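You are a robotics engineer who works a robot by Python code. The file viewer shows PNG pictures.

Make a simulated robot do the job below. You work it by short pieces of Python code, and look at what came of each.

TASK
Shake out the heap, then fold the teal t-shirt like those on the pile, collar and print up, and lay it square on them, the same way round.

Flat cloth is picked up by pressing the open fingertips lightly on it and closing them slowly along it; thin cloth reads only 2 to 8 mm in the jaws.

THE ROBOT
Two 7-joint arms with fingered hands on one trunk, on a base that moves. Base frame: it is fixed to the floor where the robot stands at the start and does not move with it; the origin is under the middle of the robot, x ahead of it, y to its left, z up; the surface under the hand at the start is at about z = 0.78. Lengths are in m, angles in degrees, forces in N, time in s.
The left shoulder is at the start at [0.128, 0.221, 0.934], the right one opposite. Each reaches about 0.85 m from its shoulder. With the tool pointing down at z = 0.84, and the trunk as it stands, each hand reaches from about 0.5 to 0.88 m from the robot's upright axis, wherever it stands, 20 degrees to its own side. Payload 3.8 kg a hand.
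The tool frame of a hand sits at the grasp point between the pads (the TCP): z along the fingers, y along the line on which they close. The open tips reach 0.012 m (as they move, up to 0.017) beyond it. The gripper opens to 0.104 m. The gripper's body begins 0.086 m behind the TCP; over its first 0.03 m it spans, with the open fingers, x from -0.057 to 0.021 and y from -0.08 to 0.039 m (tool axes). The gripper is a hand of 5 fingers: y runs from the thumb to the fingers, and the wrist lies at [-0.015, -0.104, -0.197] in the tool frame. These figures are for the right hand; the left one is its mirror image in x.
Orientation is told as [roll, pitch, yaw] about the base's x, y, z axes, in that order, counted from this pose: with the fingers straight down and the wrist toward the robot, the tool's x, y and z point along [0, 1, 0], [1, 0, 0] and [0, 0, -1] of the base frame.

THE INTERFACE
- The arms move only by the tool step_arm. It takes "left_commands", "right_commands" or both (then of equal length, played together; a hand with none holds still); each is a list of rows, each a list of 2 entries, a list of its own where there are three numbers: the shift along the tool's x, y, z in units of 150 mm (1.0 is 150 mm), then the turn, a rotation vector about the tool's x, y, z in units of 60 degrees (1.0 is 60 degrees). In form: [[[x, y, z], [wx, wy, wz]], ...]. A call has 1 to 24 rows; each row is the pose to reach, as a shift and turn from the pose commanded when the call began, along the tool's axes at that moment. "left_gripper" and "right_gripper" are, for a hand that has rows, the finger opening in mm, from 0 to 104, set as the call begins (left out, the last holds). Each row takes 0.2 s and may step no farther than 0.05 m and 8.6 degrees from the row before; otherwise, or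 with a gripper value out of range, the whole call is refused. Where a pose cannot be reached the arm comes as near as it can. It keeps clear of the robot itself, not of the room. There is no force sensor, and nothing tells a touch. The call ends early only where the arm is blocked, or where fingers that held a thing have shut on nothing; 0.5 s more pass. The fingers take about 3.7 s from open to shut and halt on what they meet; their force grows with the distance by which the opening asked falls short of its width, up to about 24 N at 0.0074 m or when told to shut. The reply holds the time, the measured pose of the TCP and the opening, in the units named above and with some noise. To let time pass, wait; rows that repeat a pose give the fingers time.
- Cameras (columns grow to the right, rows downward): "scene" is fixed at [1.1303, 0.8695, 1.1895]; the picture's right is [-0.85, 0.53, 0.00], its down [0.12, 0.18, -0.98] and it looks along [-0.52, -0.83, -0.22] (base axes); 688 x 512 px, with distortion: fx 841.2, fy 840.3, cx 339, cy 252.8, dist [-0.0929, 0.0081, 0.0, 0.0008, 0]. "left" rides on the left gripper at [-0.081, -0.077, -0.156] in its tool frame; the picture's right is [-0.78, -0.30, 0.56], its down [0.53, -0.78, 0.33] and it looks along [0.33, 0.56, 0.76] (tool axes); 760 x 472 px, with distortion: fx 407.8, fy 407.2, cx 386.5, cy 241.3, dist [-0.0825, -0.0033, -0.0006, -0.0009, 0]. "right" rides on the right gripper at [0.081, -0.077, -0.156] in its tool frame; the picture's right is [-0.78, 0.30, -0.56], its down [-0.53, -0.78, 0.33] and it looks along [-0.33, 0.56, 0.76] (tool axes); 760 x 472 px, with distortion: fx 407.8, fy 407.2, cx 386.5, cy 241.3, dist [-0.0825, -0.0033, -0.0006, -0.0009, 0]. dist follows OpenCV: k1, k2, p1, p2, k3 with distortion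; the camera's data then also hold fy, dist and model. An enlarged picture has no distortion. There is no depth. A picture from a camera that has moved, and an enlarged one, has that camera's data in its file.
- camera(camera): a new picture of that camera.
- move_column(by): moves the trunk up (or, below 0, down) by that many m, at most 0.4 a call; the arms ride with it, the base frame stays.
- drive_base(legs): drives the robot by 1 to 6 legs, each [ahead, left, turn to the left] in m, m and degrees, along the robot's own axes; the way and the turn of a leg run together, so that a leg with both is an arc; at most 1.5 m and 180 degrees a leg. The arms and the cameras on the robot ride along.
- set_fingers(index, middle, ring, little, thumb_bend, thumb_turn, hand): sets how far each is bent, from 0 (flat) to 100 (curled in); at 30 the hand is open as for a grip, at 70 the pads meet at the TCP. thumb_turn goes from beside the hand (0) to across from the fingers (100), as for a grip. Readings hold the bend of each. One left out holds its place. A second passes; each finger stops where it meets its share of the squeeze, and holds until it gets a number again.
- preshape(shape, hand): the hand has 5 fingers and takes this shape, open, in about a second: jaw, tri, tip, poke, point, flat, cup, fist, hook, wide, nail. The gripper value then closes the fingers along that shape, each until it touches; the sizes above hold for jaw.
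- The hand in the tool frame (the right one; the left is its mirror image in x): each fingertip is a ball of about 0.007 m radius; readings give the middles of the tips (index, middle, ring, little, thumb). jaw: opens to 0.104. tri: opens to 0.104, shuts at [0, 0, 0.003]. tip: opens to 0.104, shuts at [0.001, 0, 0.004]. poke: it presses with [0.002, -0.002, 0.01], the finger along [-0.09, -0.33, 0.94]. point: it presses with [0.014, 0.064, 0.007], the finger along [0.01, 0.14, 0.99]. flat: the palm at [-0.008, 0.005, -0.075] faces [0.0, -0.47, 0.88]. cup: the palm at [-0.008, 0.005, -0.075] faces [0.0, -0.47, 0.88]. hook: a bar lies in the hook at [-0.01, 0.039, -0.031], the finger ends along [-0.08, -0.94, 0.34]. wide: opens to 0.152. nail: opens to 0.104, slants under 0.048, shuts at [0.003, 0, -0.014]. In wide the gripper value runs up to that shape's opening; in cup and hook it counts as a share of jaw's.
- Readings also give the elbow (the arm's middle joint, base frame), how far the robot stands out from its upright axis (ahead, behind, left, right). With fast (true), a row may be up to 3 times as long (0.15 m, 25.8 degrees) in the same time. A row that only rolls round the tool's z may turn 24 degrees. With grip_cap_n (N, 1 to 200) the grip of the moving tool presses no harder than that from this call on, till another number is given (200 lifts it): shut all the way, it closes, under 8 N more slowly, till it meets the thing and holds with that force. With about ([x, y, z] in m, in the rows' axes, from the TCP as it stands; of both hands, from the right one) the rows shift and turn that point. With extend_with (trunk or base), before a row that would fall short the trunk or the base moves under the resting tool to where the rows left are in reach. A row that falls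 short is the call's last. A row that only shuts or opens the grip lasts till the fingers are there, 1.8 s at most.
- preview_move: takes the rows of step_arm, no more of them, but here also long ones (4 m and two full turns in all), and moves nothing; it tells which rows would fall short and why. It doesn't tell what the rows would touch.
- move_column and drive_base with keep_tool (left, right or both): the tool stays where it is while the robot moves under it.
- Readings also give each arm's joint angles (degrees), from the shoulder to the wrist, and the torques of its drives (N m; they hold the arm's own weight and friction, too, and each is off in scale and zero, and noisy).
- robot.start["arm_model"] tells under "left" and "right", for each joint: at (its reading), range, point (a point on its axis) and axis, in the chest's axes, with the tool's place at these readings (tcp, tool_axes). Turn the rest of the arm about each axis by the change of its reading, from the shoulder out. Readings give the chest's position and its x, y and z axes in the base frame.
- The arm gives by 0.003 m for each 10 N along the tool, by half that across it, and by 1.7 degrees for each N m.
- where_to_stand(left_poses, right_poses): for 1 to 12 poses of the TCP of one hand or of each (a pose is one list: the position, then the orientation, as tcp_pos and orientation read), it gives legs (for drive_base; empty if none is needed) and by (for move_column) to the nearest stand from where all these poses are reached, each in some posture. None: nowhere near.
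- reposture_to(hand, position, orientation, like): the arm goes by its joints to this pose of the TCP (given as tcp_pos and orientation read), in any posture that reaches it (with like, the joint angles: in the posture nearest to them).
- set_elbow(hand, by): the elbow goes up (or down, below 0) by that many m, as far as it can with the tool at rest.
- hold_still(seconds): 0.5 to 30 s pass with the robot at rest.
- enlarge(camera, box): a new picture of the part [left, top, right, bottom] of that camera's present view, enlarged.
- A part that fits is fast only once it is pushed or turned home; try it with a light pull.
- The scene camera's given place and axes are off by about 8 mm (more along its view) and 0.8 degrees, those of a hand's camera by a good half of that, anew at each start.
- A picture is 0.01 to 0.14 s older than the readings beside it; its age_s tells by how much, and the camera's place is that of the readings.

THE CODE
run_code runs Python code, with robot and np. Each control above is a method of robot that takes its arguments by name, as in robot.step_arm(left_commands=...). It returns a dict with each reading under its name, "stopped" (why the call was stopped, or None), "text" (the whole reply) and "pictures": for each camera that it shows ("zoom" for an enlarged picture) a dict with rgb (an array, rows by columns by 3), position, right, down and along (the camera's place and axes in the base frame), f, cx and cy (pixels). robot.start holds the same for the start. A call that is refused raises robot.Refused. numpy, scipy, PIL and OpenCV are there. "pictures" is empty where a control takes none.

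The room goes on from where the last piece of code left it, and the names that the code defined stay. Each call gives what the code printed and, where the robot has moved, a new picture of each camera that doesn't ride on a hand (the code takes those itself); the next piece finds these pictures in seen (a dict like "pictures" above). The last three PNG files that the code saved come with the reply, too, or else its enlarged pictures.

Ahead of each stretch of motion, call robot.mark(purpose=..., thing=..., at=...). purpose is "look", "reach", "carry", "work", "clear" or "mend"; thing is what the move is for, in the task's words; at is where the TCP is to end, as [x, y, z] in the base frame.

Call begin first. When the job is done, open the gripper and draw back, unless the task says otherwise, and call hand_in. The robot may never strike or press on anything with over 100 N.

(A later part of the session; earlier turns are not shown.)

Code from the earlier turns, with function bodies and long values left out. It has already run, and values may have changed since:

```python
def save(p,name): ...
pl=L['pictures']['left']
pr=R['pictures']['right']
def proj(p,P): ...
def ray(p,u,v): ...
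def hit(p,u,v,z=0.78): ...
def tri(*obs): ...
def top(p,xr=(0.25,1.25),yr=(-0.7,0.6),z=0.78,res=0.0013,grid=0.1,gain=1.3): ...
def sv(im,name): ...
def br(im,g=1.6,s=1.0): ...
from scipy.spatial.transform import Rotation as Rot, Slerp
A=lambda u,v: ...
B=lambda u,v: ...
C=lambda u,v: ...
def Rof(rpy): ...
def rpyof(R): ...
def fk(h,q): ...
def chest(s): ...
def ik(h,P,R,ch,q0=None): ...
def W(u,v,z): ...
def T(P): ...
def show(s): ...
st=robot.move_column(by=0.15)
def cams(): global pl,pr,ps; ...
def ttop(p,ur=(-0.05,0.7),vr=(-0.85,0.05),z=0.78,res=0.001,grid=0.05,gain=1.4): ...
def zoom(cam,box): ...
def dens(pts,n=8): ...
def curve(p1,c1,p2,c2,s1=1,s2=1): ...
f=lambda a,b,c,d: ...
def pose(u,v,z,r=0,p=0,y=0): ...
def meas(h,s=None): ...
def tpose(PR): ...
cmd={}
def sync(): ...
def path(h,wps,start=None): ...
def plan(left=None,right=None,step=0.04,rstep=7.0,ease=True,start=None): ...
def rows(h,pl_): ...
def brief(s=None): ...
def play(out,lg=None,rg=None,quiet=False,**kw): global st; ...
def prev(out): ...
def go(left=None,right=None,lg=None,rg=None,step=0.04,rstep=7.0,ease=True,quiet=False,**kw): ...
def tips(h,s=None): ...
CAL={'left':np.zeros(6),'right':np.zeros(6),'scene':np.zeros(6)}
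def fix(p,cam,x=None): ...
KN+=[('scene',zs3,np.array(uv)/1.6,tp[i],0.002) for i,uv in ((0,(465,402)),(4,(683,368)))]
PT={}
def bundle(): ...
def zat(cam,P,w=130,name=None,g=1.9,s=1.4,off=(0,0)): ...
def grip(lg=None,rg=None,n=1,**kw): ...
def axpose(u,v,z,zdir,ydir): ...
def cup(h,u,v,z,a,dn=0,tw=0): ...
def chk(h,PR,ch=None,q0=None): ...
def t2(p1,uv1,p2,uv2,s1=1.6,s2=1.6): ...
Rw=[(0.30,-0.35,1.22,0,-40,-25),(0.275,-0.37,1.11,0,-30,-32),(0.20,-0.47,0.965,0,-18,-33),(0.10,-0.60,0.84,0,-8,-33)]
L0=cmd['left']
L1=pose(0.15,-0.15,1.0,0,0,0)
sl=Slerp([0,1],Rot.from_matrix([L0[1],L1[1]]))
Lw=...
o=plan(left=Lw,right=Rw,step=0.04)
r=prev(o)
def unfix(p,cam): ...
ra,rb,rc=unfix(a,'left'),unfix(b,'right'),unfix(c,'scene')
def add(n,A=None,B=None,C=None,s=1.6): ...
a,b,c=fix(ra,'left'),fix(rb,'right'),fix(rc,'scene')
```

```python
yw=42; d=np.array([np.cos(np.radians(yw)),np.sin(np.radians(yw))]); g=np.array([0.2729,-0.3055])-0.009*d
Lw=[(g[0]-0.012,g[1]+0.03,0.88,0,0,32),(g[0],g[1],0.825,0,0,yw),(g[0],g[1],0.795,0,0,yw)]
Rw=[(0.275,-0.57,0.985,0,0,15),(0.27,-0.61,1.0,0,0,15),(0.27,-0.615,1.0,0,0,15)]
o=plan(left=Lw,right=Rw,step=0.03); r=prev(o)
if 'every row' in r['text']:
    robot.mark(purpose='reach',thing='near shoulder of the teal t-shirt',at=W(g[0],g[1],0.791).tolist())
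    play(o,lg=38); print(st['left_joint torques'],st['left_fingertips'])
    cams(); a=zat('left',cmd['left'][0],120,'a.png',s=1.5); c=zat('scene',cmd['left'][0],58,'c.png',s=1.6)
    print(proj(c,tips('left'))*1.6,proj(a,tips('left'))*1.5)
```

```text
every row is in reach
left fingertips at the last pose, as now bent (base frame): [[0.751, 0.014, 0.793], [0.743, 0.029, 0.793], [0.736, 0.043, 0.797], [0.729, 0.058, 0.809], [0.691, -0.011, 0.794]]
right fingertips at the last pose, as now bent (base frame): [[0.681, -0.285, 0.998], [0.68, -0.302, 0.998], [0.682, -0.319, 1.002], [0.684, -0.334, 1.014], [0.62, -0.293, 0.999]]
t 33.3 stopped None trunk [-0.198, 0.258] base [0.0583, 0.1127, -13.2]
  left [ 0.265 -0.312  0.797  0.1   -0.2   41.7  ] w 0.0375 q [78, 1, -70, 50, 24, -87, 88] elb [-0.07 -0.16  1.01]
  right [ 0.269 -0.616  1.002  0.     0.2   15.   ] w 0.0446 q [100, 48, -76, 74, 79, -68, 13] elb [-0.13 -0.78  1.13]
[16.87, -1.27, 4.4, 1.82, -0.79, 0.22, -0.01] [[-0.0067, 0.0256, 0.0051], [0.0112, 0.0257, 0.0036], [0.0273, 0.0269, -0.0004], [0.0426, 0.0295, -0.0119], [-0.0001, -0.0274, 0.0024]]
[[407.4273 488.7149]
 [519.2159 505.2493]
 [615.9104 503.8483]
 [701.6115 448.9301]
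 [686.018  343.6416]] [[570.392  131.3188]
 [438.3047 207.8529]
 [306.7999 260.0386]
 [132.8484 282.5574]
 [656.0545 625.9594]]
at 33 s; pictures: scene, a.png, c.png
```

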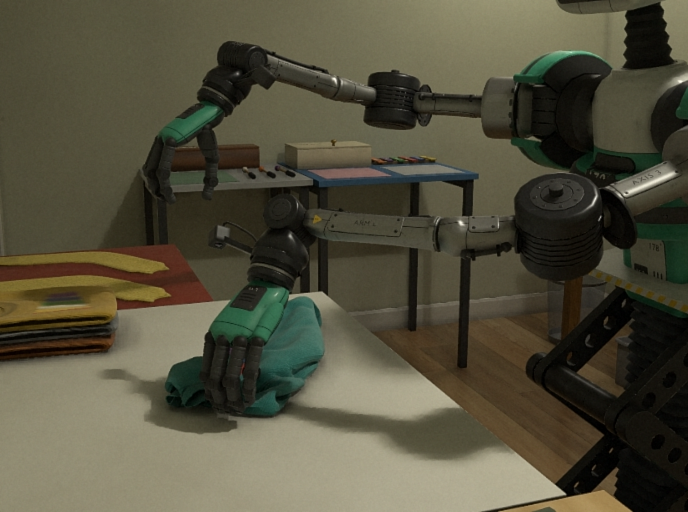

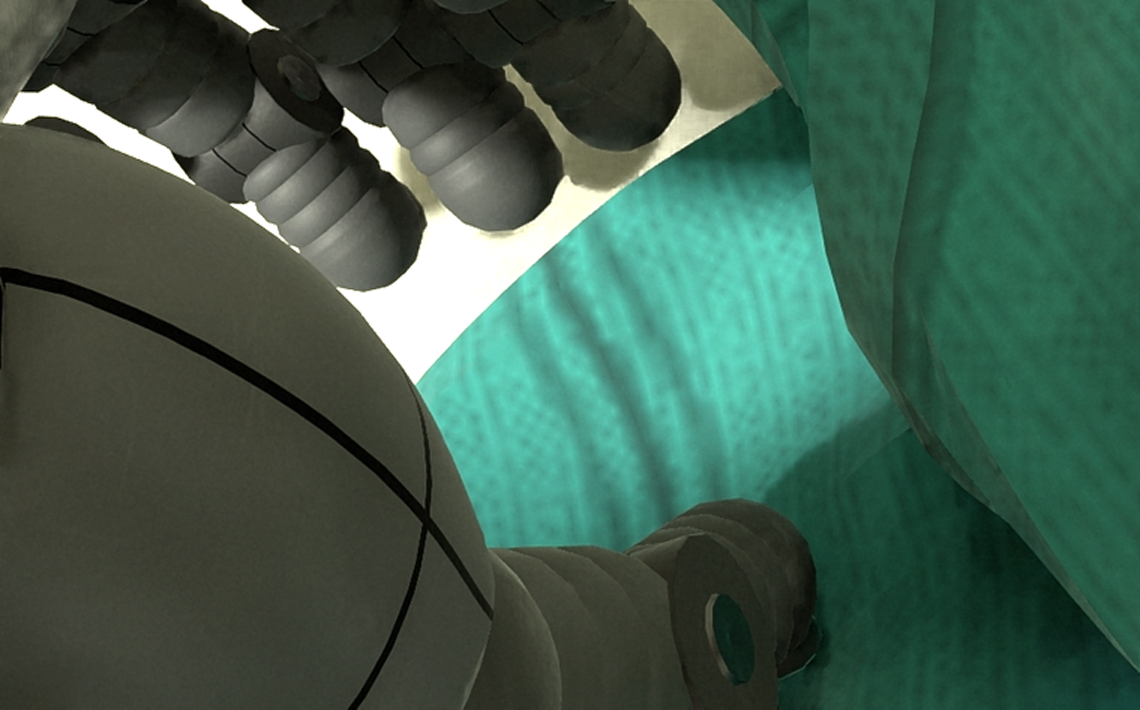

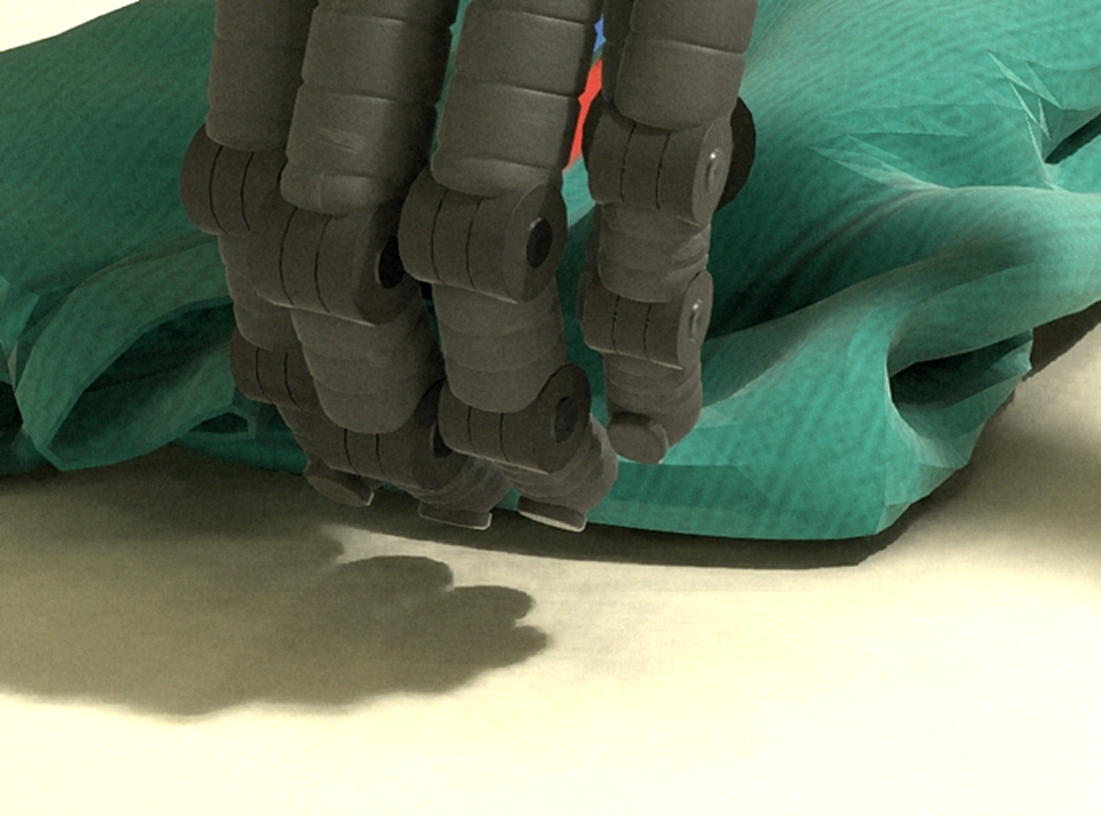

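```python
tp=tips('left'); ra=unfix(a,'left')
KN+=[('left',ra,np.array(uv)/1.5,tp[i],0.0007) for i,uv in ((0,(612,82)),(1,(495,160)),(2,(357,220)))]
import io,contextlib
def qb():
    f=io.StringIO()
    with contextlib.redirect_stdout(f): bundle()
    print('\n'.join(f.getvalue().split('\n')[:4]))
qb()
go(left=[(g[0],g[1],0.787,0,0,yw)],step=0.005); print(st['left_joint torques'],st['left_fingertips'])
cams(); c=zat('scene',cmd['left'][0],58,'c.png',s=1.4)
```

```text
left [ 0.001   0.0005 -0.0069] [ 0.0554  0.1124 -0.9111]
right [ 0.0005 -0.0025 -0.0018] [ 0.1103 -0.218   0.1249]
scene [ 0.0019 -0.0013 -0.0157] [ 0.1527  0.3155 -0.2338]
rms 0.5271475288477764 1.5712067155676772
t 34.2 stopped None trunk [-0.198, 0.258] base [0.0582, 0.1127, -13.2]
  left [ 0.266 -0.312  0.791 -0.1   -0.1   41.6  ] w 0.038 q [77, 1, -70, 49, 24, -86, 88] elb [-0.08 -0.16  1.01]
  right [ 0.268 -0.615  1.002 -0.     0.1   15.   ] w 0.0446 q [100, 47, -76, 74, 79, -68, 13] elb [-0.13 -0.78  1.13]
[13.65, -0.07, 3.38, 1.37, -0.29, 0.0, -0.04] [[-0.0067, 0.0256, 0.0051], [0.0112, 0.0257, 0.0036], [0.0273, 0.0269, -0.0004], [0.0426, 0.0295, -0.0119], [-0.0005, -0.0255, 0.0033]]
at 34 s; pictures: scene, c.png
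```

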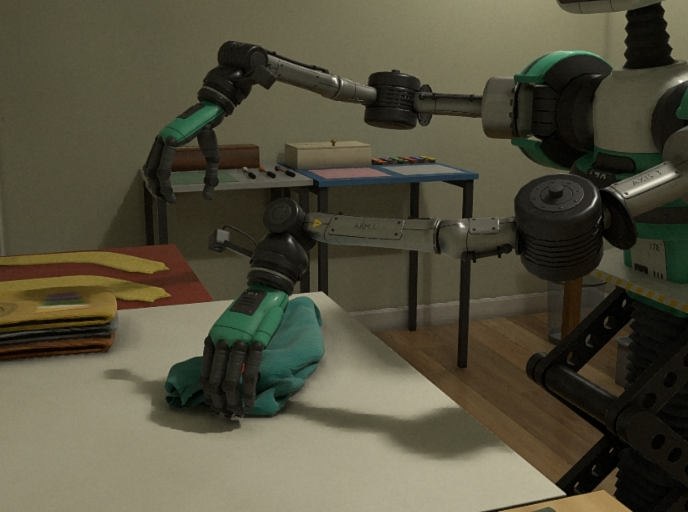

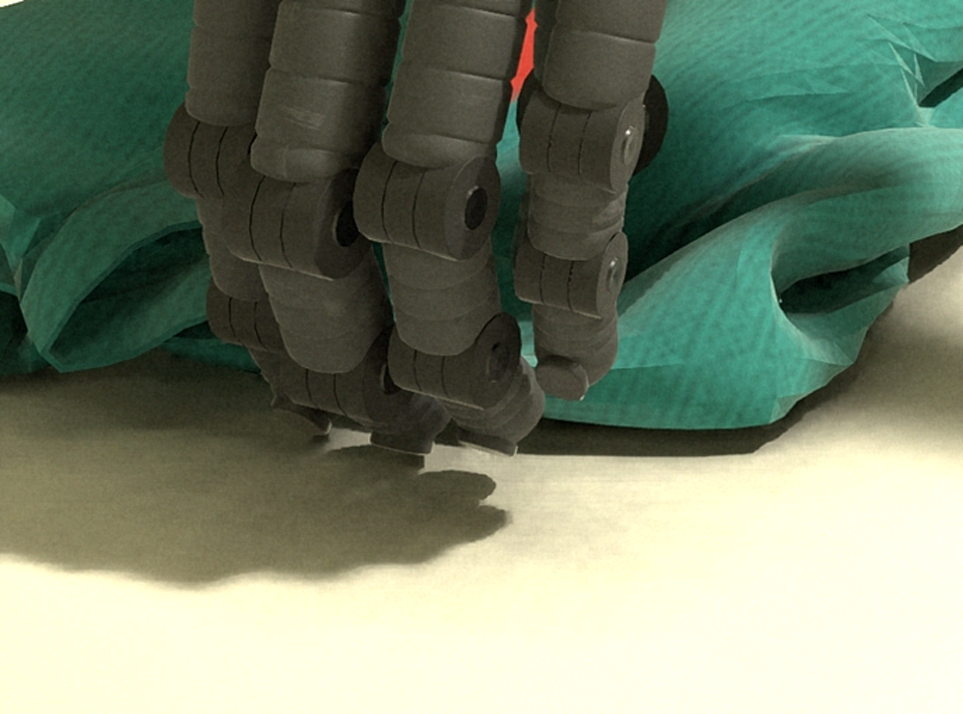

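```python
grip(lg=0); print(st['left_joint torques'],st['left_fingertips'])
robot.mark(purpose='work',thing='draw the shoulder of the teal t-shirt out',at=W(0.24,-0.12,0.88).tolist())
go(left=[(g[0],g[1]+0.005,0.815,0,0,38),(0.255,-0.25,0.845,0,0,22)],step=0.025); print(st['left_joint torques'],st['left_fingertips'])
cams(); save(pl,'l.png'); save(pr,'r.png'); c=zat('scene',W(0.27,-0.32,0.82),110,'c.png',s=1.6)
```

```text
t 36.8 stopped None trunk [-0.198, 0.258] base [0.0583, 0.1127, -13.2]
  left [ 0.266 -0.312  0.792 -0.2   -0.2   41.6  ] w 0.0 q [77, 1, -70, 49, 23, -86, 88] elb [-0.08 -0.16  1.01]
  right [ 0.268 -0.615  1.002 -0.     0.1   15.   ] w 0.0446 q [100, 48, -76, 75, 79, -68, 13] elb [-0.13 -0.78  1.13]
[13.87, 0.15, 3.14, 0.85, -0.42, -0.02, -0.07] [[-0.0063, 0.0031, 0.0041], [0.0098, 0.0024, 0.0035], [0.0276, 0.0004, 0.0011], [0.0428, 0.0025, -0.0125], [0.0005, -0.0119, 0.0023]]
t 38.4 stopped None trunk [-0.198, 0.258] base [0.0583, 0.1127, -13.2]
  left [ 0.254 -0.25   0.846  0.    -0.3   22.   ] w 0.0 q [77, 23, -68, 77, 31, -84, 70] elb [-0.09 -0.05  1.02]
  right [ 0.268 -0.615  1.002  0.     0.2   15.   ] w 0.0446 q [100, 48, -76, 74, 79, -67, 13] elb [-0.13 -0.78  1.13]
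[16.93, 0.14, 6.79, 1.24, -0.68, 0.25, 0.0] [[-0.0069, 0.0038, 0.0043], [0.0077, 0.003, 0.0039], [0.0276, 0.0004, 0.0011], [0.0428, 0.0025, -0.0125], [0.0001, -0.0094, 0.0027]]
at 39 s; pictures: scene, l.png, r.png, c.png
```

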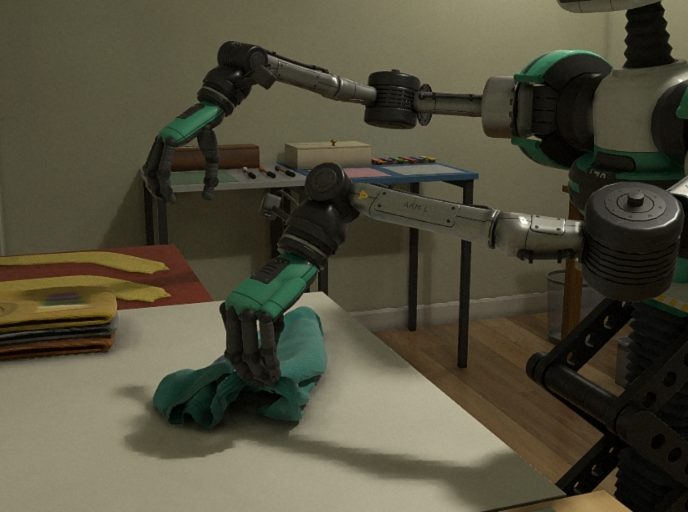

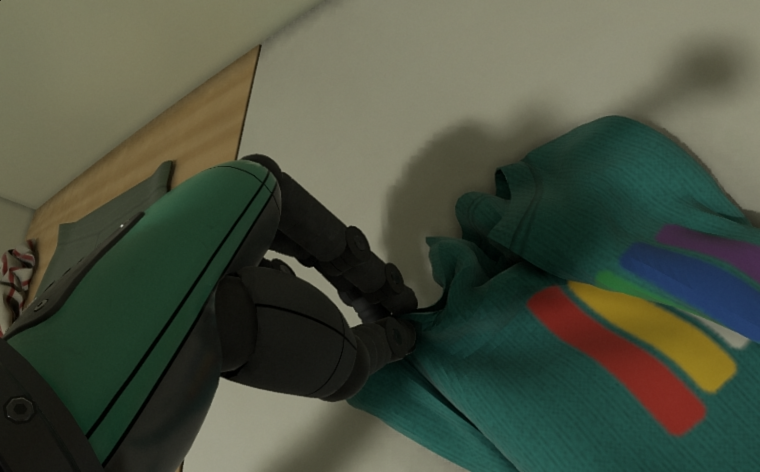

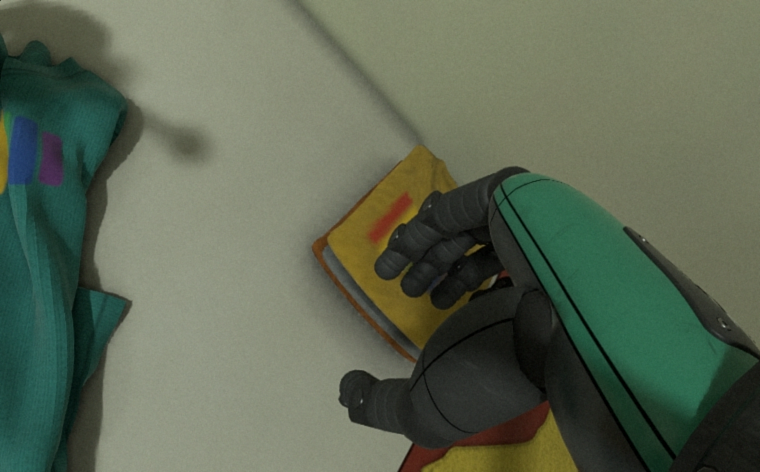

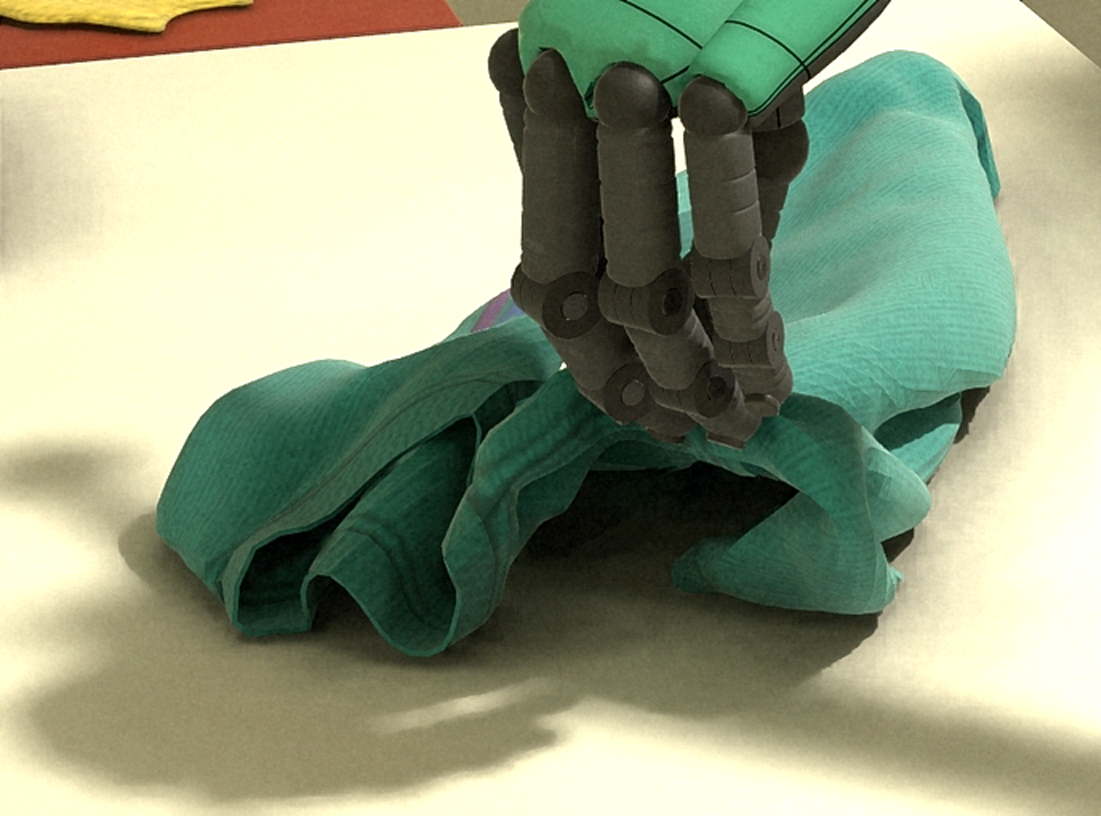

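```python
robot.mark(purpose='work',thing='draw the shoulder of the teal t-shirt out',at=W(0.235,-0.07,0.87).tolist())
go(left=[(0.245,-0.16,0.865,0,0,5),(0.235,-0.07,0.87,0,0,-8)],right=[(0.255,-0.54,0.99,0,0,14),(0.24,-0.46,0.975,0,0,12)],step=0.025)
cams(); save(pr,'r.png'); sv(ttop(fix(pr,'right'),z=0.79),'b.png'); c=zat('scene',W(0.27,-0.27,0.82),110,'c.png',s=1.6)
```

```text
t 40.8 stopped None trunk [-0.198, 0.258] base [0.0583, 0.1127, -13.2]
  left [ 0.235 -0.07   0.872  0.2   -0.1   -8.1  ] w 0.0 q [73, 54, -60, 86, 61, -62, 22] elb [-0.17  0.08  1.04]
  right [ 0.238 -0.46   0.977 -0.1    0.    12.1  ] w 0.0446 q [100, 36, -81, 86, 66, -70, 40] elb [-0.09 -0.73  1.12]
at 41 s; pictures: scene, r.png, b.png, c.png
```

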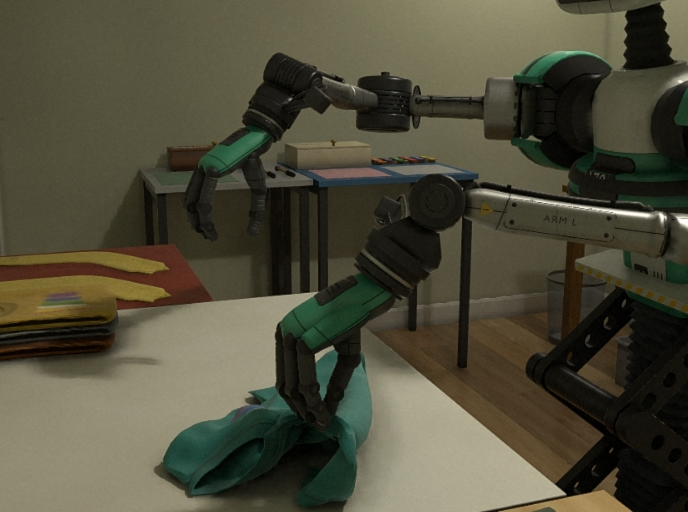

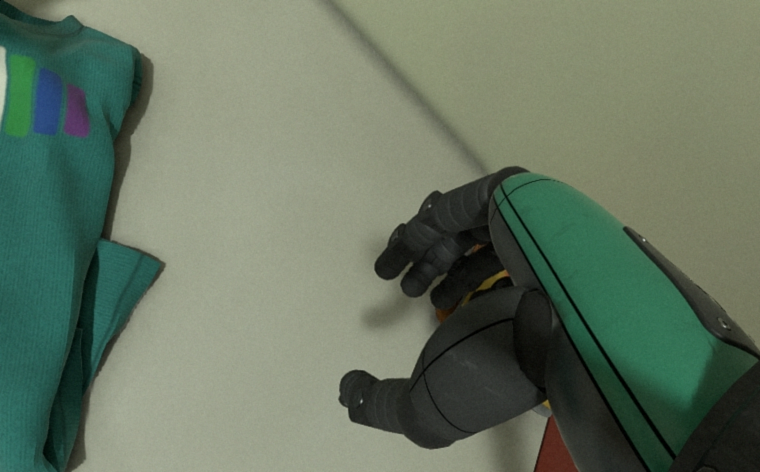

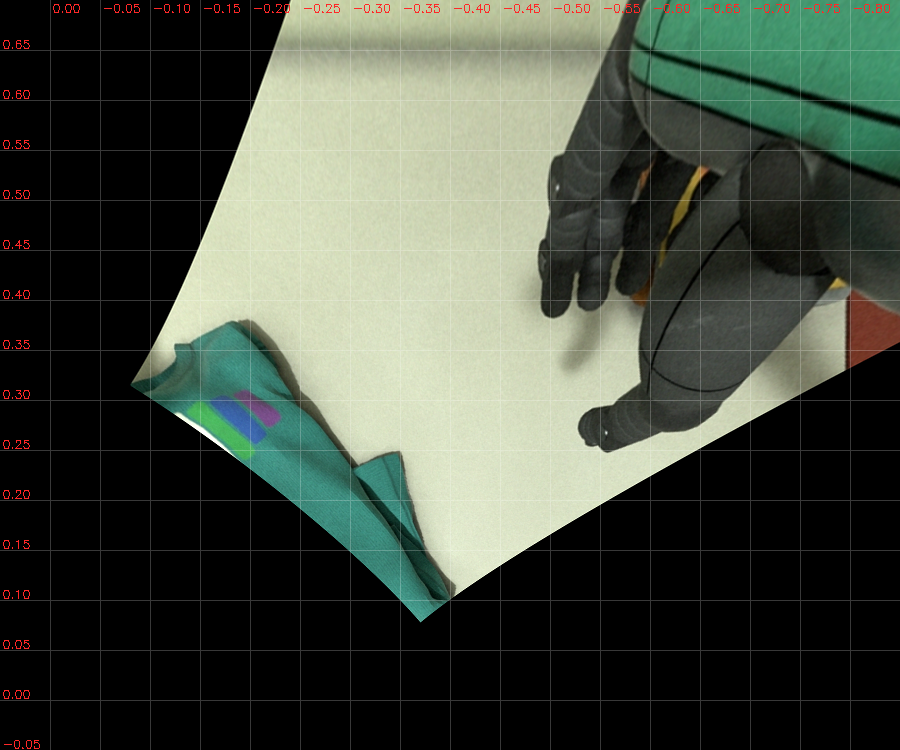

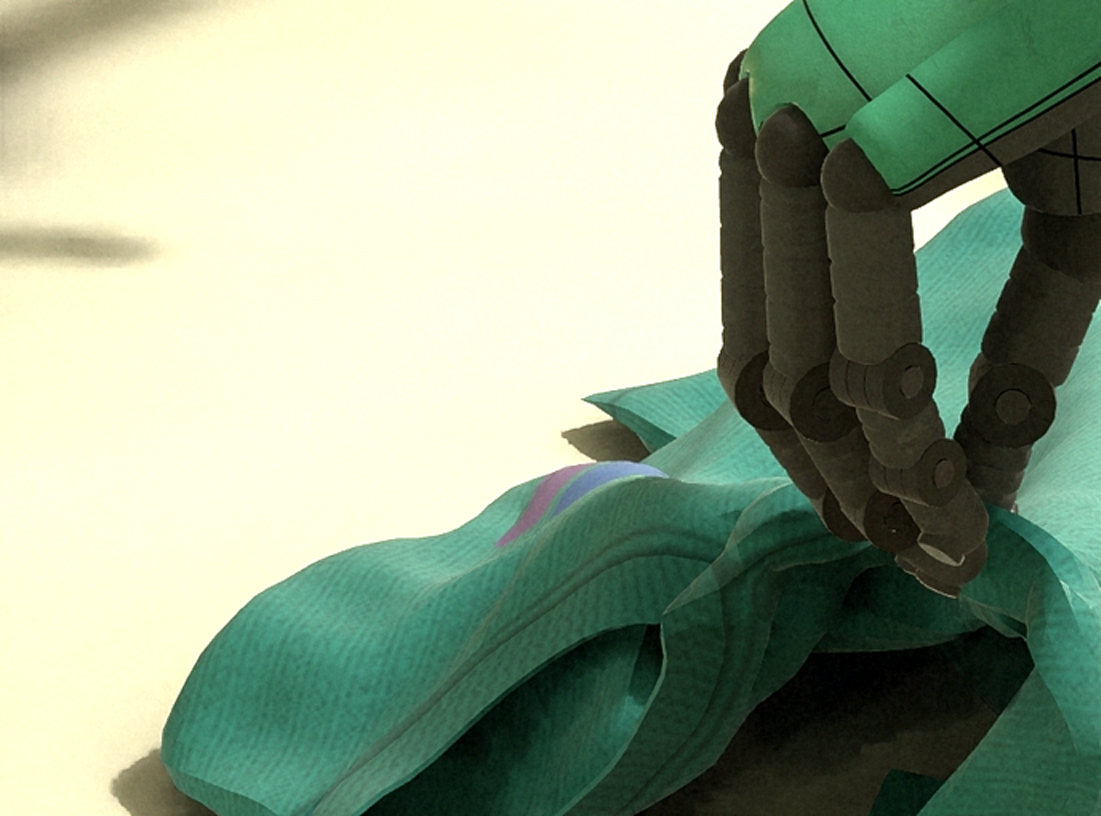

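```python
R1=pose(0.24,-0.42,1.07,35,-15,15)
Lw=[(0.24,-0.09,1.0,0,-8,-10),(0.255,-0.17,1.24,0,-35,-15)]
sl=Slerp([0,1],Rot.from_matrix([cmd['right'][1],R1[1]]))
Rw=[(W(0.235,-0.47,1.02),sl(0.4).as_matrix()),R1]
chk('left',Lw[-1]); chk('right',R1)
o=plan(left=Lw,right=Rw,step=0.038); r=prev(o)
if 'every row' in r['text']:
    robot.mark(purpose='reach',thing='other shoulder of the teal t-shirt',at=W(0.27,-0.27,1.06).tolist())
    play(o,rg=55)
    cams(); save(pr,'r.png'); save(pl,'l.png'); sv(br(zoom('scene',[60,0,460,400])['rgb'],1.9,1.6),'c.png')
```

```text
left [  0.26  -0.17   1.24   0.   -35.   -15.  ] q [ 98  45 -47  92  57 -66  25] err 0.000 0.0 elb [-0.13  0.05  1.13] wr [ 0.07 -0.1   1.34]
right [  0.24  -0.42   1.07  35.   -15.    15.  ] q [ 90  44 -63  88  87 -48  33] err 0.000 0.0 elb [-0.12 -0.76  1.09] wr [ 0.14 -0.58  1.19]
every row is in reach
left fingertips at the last pose, as now bent (base frame): [[0.742, 0.135, 1.24], [0.75, 0.151, 1.24], [0.755, 0.167, 1.241], [0.757, 0.184, 1.253], [0.736, 0.146, 1.234]]
right fingertips at the last pose, as now bent (base frame): [[0.697, -0.087, 1.08], [0.698, -0.101, 1.07], [0.701, -0.117, 1.064], [0.704, -0.137, 1.066], [0.638, -0.094, 1.061]]
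t 44.0 stopped None trunk [-0.198, 0.258] base [0.0583, 0.1127, -13.2]
  left [  0.254  -0.171   1.242   0.2   -35.1   -15.   ] w 0.0 q [99, 46, -49, 92, 58, -65, 26] elb [-0.13  0.06  1.13]
  right [  0.239  -0.42    1.072  34.9   -15.     14.8  ] w 0.0536 q [90, 44, -64, 88, 87, -48, 33] elb [-0.12 -0.76  1.09]
at 45 s; pictures: scene, r.png, l.png, c.png
```

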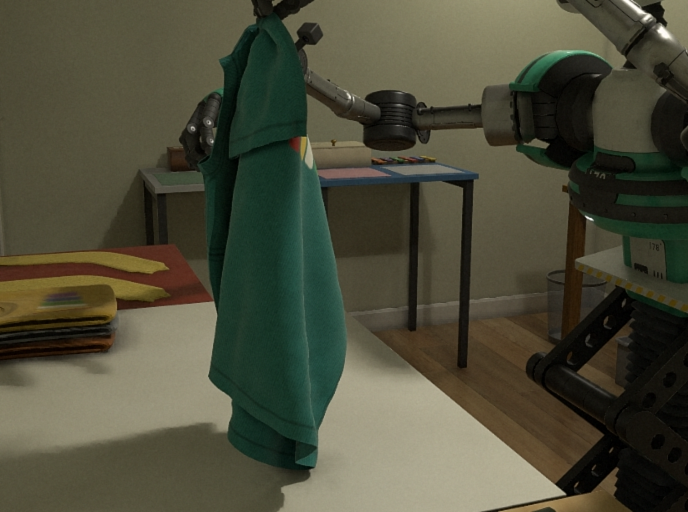

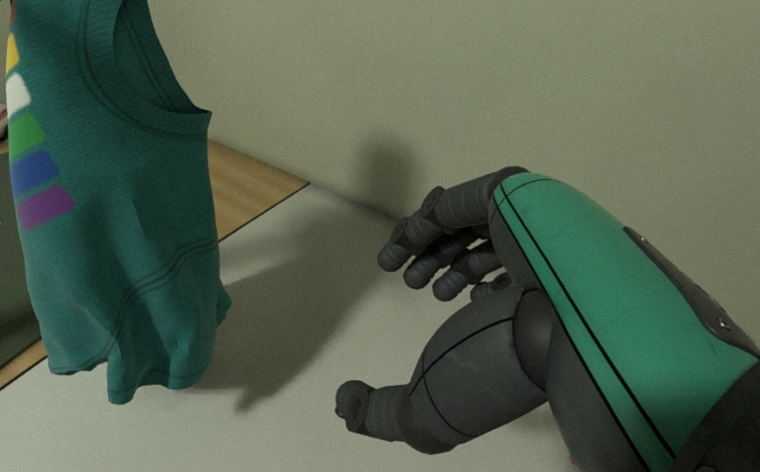

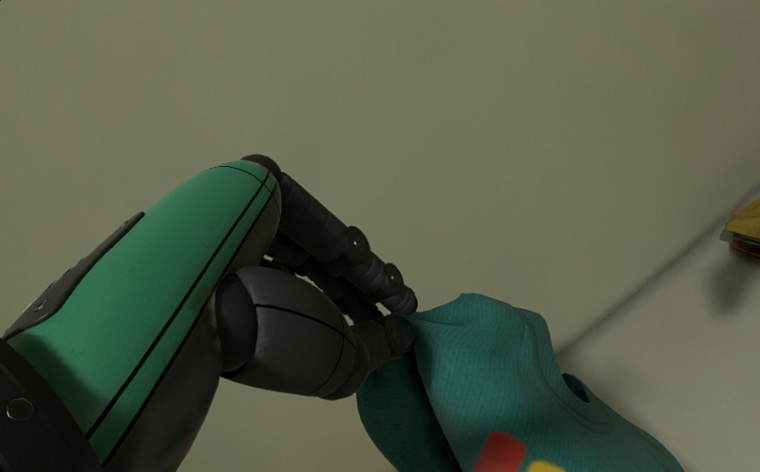

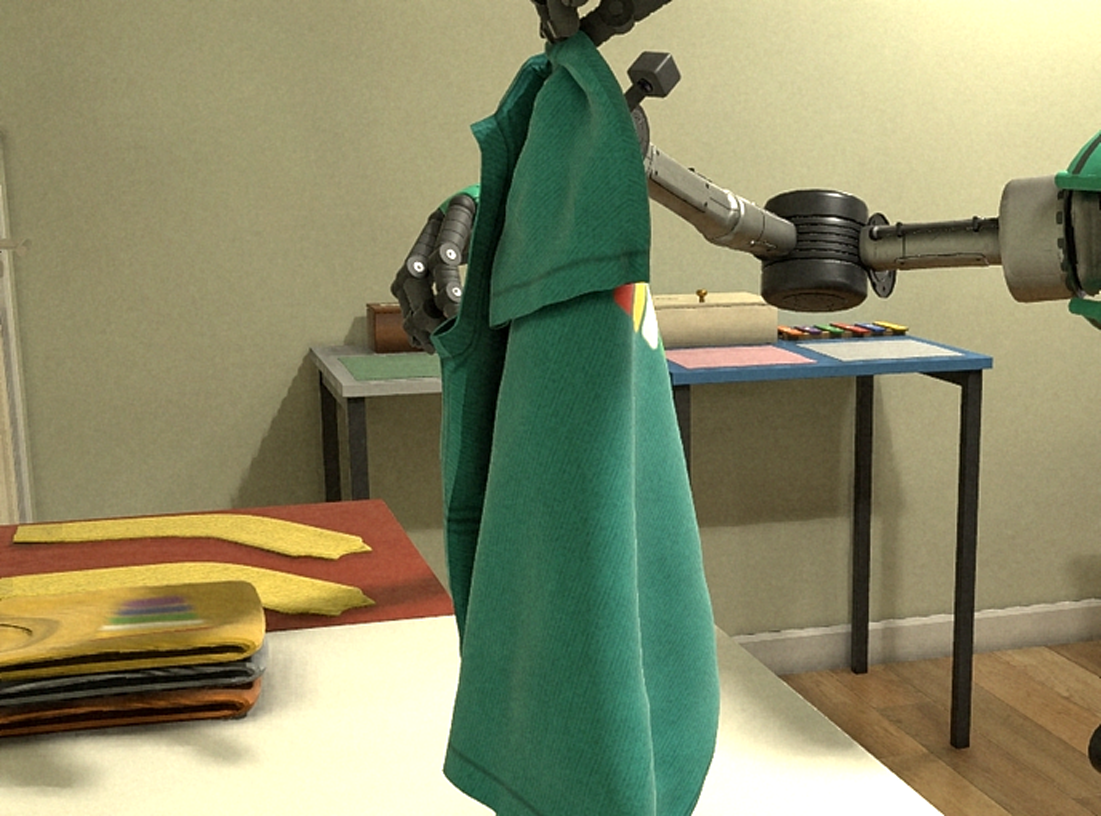

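```python
b=fix(zoom('right',[0,80,330,410]),'right'); sv(br(b['rgb'],2.0,1.6),'b.png')
c=fix(zoom('scene',[150,130,330,330]),'scene'); sv(br(c['rgb'],2.4,1.6),'c.png')
a=fix(zoom('left',[420,260,760,472]),'left'); sv(br(a['rgb'],2.4,1.6),'a.png')
```

```text
at 48 s; pictures: b.png, c.png, a.png
```

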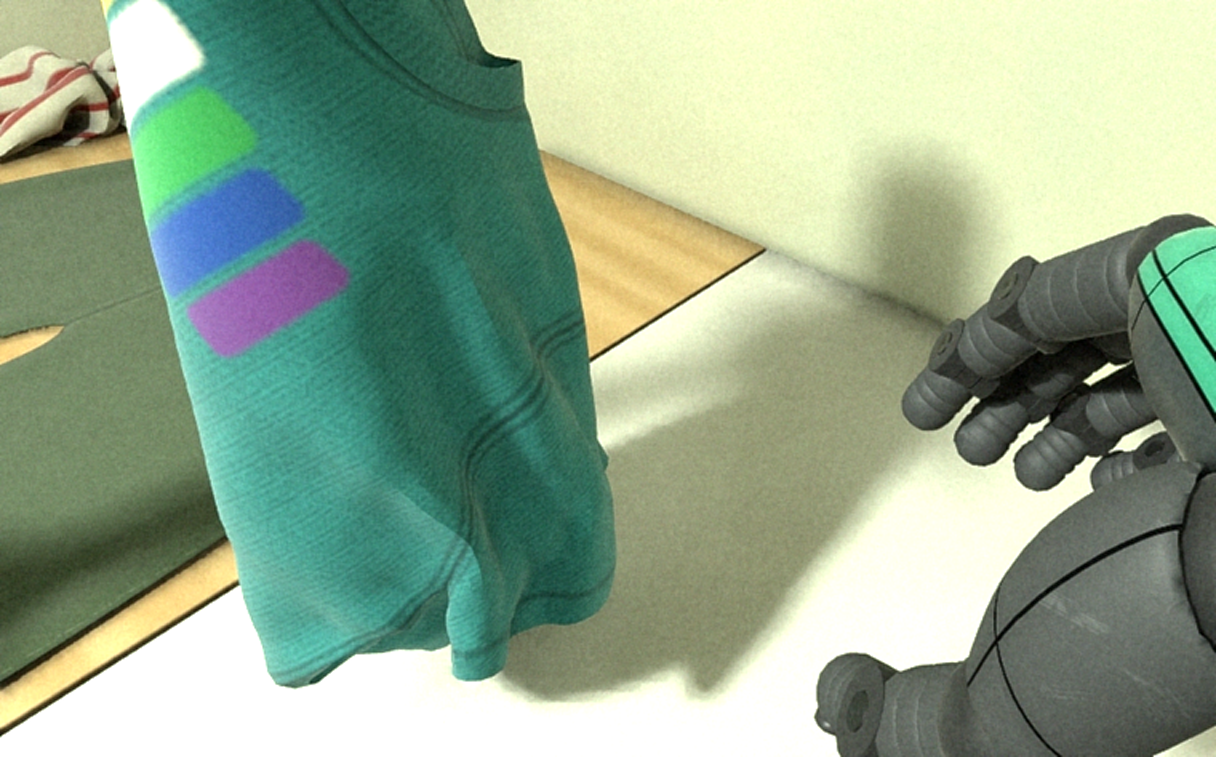

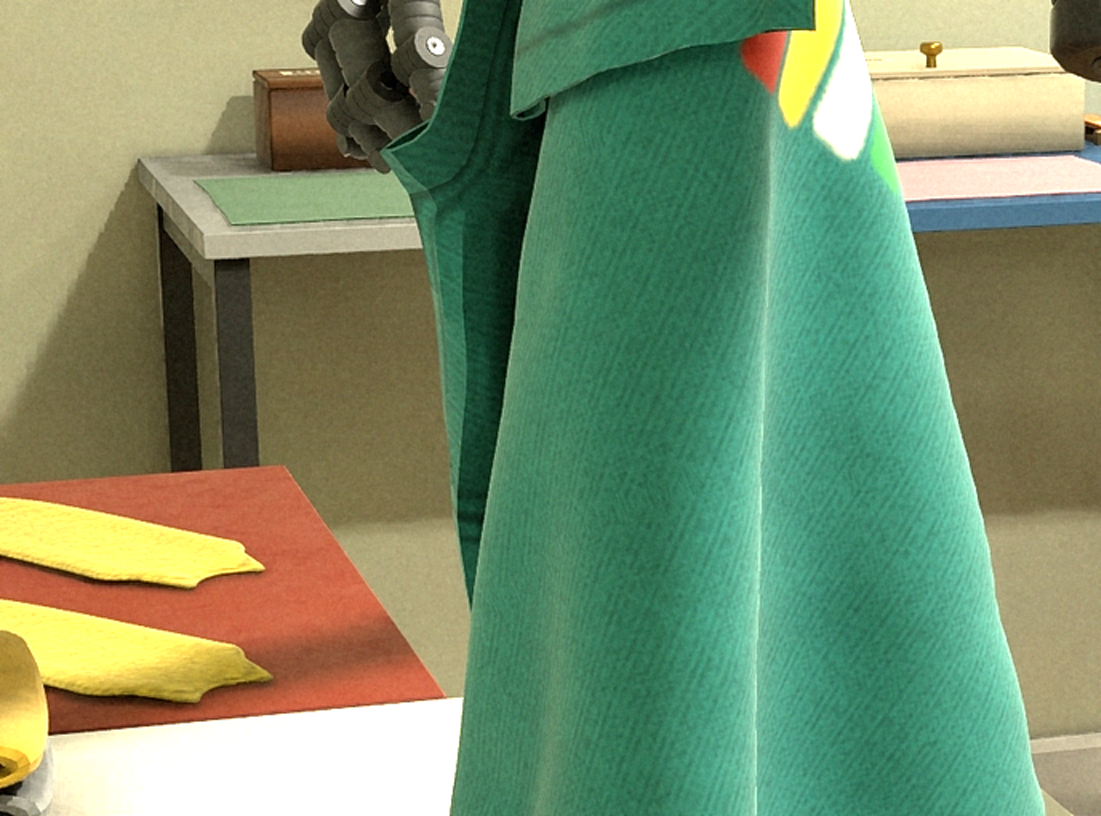

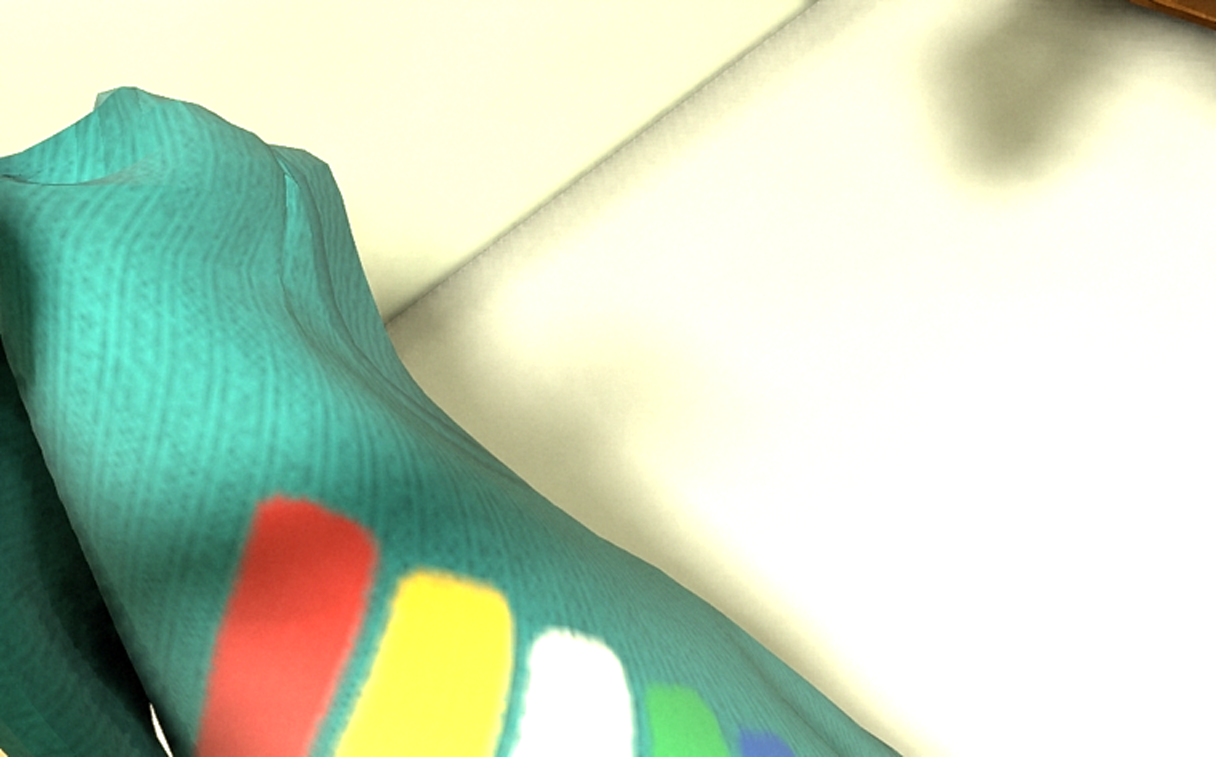

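```python
print('collar corner',t2(b,(521,60),c,(383,151)))
print('collar seam',t2(b,(524,110),c,(412,194)))
print('shoulder',t2(b,(583,322),c,(460,512)))
print('white corner',t2(b,(128,130),c,(850,158)), t2(b,(205,58),a,(625,655)), t2(b,(208,88),a,(650,690)))
for uv in [(545,352),(530,395),(468,460),(400,260),(348,272),(440,95)]:
    d=ray(b,uv[0]/1.6,uv[1]/1.6); print(uv,[T(b['position']+d*t).round(3) for t in (0.26,0.30,0.34)])
print(T(b['position']))
a2=fix(pl,'left'); print(t2(fix(pr,'right'),(211,111),a2,(575,372),1,1))
```

```text
collar corner (array([ 0.3269, -0.1864,  1.0975]), np.float64(0.0004))
collar seam (array([ 0.3173, -0.1968,  1.0847]), np.float64(0.0016))
shoulder (array([ 0.305 , -0.2187,  0.9995]), np.float64(0.0003))
white corner (array([ 0.216 , -0.1521,  1.0966]), np.float64(0.0027)) (array([ 0.213 , -0.2138,  1.1294]), np.float64(0.0073)) (array([ 0.2112, -0.2133,  1.1225]), np.float64(0.0069))
(545, 352) [array([ 0.238, -0.296,  1.065]), array([ 0.254, -0.269,  1.041]), array([ 0.271, -0.242,  1.017])]
(530, 395) [array([ 0.228, -0.298,  1.057]), array([ 0.244, -0.272,  1.031]), array([ 0.259, -0.245,  1.006])]
(468, 460) [array([ 0.207, -0.297,  1.047]), array([ 0.219, -0.27 ,  1.02 ]), array([ 0.231, -0.243,  0.993])]
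(400, 260) [array([ 0.222, -0.267,  1.093]), array([ 0.236, -0.236,  1.073]), array([ 0.251, -0.204,  1.053])]
(348, 272) [array([ 0.211, -0.263,  1.093]), array([ 0.224, -0.23 ,  1.073]), array([ 0.236, -0.198,  1.053])]
(440, 95) [array([ 0.249, -0.262,  1.128]), array([ 0.267, -0.229,  1.113]), array([ 0.286, -0.197,  1.099])]
[ 0.1302 -0.4726  1.223 ]
(array([ 0.3   , -0.233 ,  1.0985]), np.float64(0.0061))
at 48 s; pictures: none, as the robot has not moved
```

```python
Lp=pose(0.17,-0.23,1.25,0,-42,-82)
Rp=cup('right',0.15,-0.41,1.02,82,dn=18)
chk('left',Lp); chk('right',Rp)
o=plan(left=[Lp],right=[Rp],step=0.03,rstep=6); r=prev(o)
if 'every row' in r['text']:
    robot.mark(purpose='reach',thing='other shoulder of the teal t-shirt',at=W(0.15,-0.29,1.01).tolist())
    play(o)
    import time; time.sleep(2)
    cams(); save(pr,'r.png'); save(pl,'l.png'); sv(br(zoom('scene',[130,0,530,400])['rgb'],1.9,1.6),'c.png')
```

```text
left [  0.17  -0.23   1.25  -0.   -42.   -82.  ] q [ 90  25 -18  63 107 -90 -41] err 0.000 0.0 elb [-0.08 -0.02  1.1 ] wr [ 0.16 -0.02  1.33]
right [ 0.15 -0.41  1.02 72.    0.   -8.  ] q [ 55  58 -48 118  57 -27  93] err 0.000 0.0 elb [-0.21 -0.82  1.01] wr [ 0.02 -0.59  1.07]
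every row is in reach
left fingertips at the last pose, as now bent (base frame): [[0.637, 0.101, 1.251], [0.655, 0.1, 1.25], [0.671, 0.102, 1.251], [0.688, 0.107, 1.262], [0.645, 0.11, 1.244]]
right fingertips at the last pose, as now bent (base frame): [[0.616, -0.072, 1.026], [0.614, -0.077, 1.01], [0.612, -0.085, 0.995], [0.608, -0.101, 0.985], [0.551, -0.049, 1.021]]
t 51.2 stopped None trunk [-0.198, 0.258] base [0.0583, 0.1127, -13.2]
  left [  0.169  -0.231   1.252  -0.    -41.7   -82.1  ] w 0.0 q [94, 32, -31, 63, 119, -84, -43] elb [-0.09  0.01  1.12]
  right [ 0.149 -0.411  1.021 71.7    0.    -8.1  ] w 0.0536 q [65, 62, -59, 119, 54, -23, 101] elb [-0.21 -0.83  1.04]
at 54 s; pictures: scene, r.png, l.png, c.png
```

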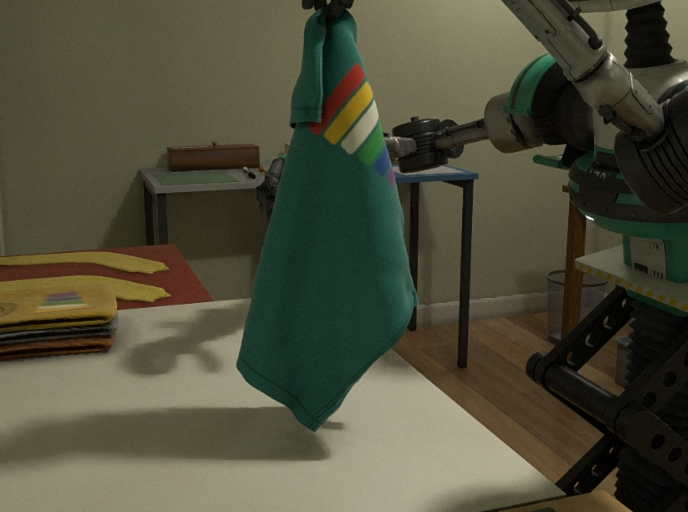

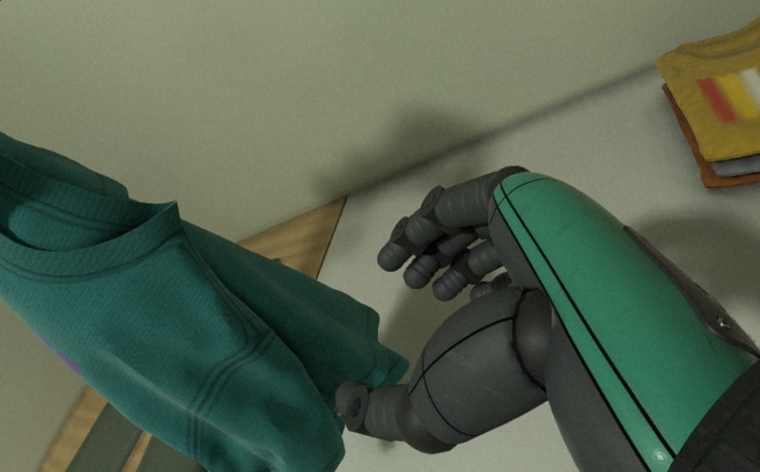

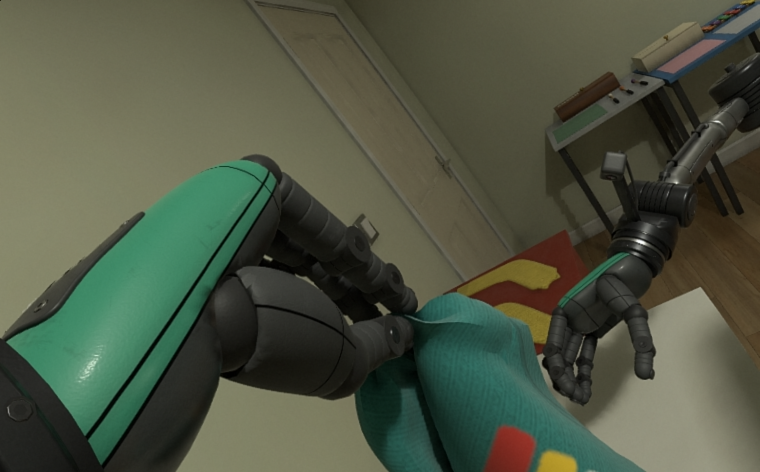

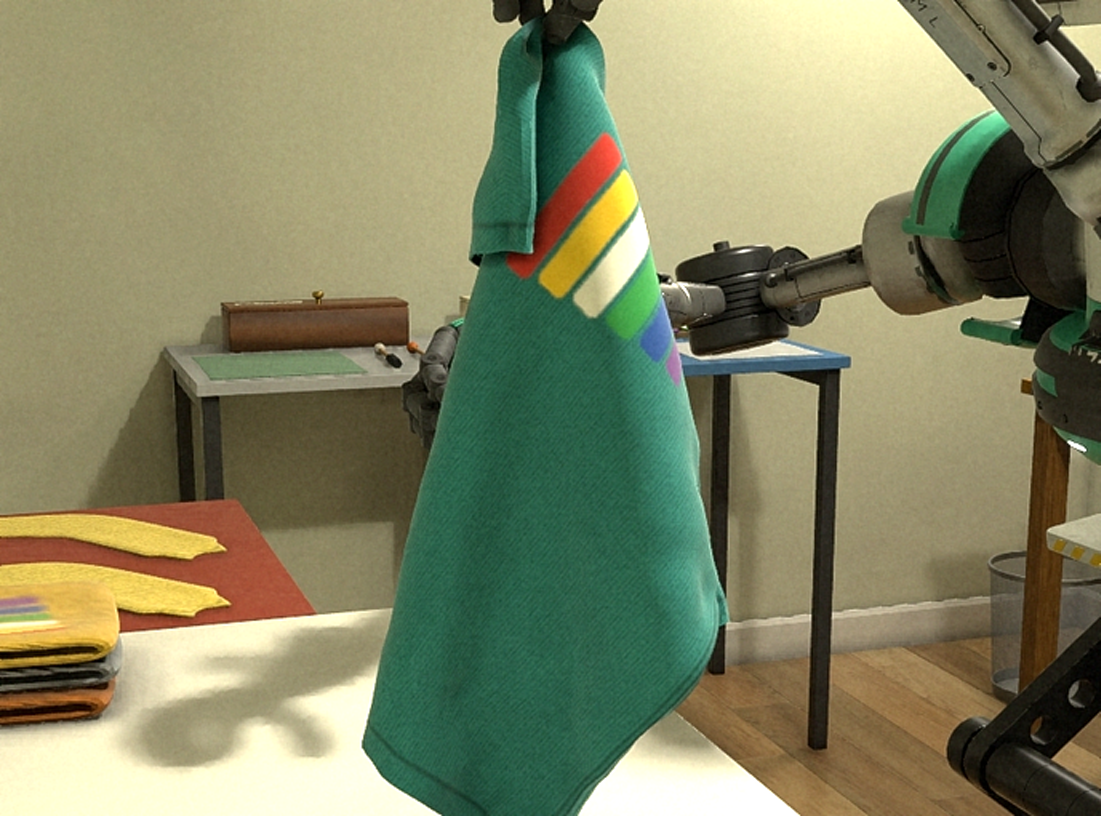

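```python
b1=fix(zoom('right',[100,160,440,472]),'right'); sv(br(b1['rgb'],2.2,1.6),'b.png')
p=fix(pr,'right'); Lt=meas('left')[0]
for nm,uv in (('shoulder',(271,336)),('collar',(178,202)),('collar seam',(183,222))):
    d=ray(p,*uv)
    print(nm)
    for t in np.arange(0.2,0.37,0.02): X=p['position']+d*t; print('  ',round(t,2),T(X).round(3),np.linalg.norm(X-Lt).round(3))
print(np.linalg.norm(np.array([0.3269,-0.1864,1.0975])-[0.254,-0.171,1.242]))
```

```text
shoulder
   0.2 [ 0.134 -0.367  1.05 ] 0.246
   0.22 [ 0.141 -0.352  1.04 ] 0.245
   0.24 [ 0.149 -0.336  1.029] 0.246
   0.26 [ 0.157 -0.321  1.019] 0.249
   0.28 [ 0.164 -0.305  1.009] 0.253
   0.3 [ 0.172 -0.29   0.999] 0.259
   0.32 [ 0.18  -0.274  0.989] 0.266
   0.34 [ 0.187 -0.259  0.979] 0.274
   0.36 [ 0.195 -0.243  0.969] 0.284
collar
   0.2 [ 0.165 -0.358  1.115] 0.186
   0.22 [ 0.176 -0.342  1.112] 0.178
   0.24 [ 0.187 -0.325  1.108] 0.172
   0.26 [ 0.198 -0.309  1.105] 0.168
   0.28 [ 0.209 -0.292  1.101] 0.167
   0.3 [ 0.22  -0.276  1.098] 0.168
   0.32 [ 0.231 -0.259  1.094] 0.171
   0.34 [ 0.241 -0.243  1.091] 0.177
   0.36 [ 0.252 -0.227  1.087] 0.184
collar seam
   0.2 [ 0.16  -0.356  1.108] 0.191
   0.22 [ 0.17  -0.34   1.104] 0.183
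   0.24 [ 0.181 -0.323  1.1  ] 0.178
   0.26 [ 0.191 -0.306  1.095] 0.175
   0.28 [ 0.201 -0.29   1.091] 0.174
   0.3 [ 0.212 -0.273  1.087] 0.175
   0.32 [ 0.222 -0.257  1.083] 0.179
   0.34 [ 0.232 -0.24   1.079] 0.184
   0.36 [ 0.243 -0.223  1.075] 0.192
0.16257865788596
at 54 s; pictures: b.png
```

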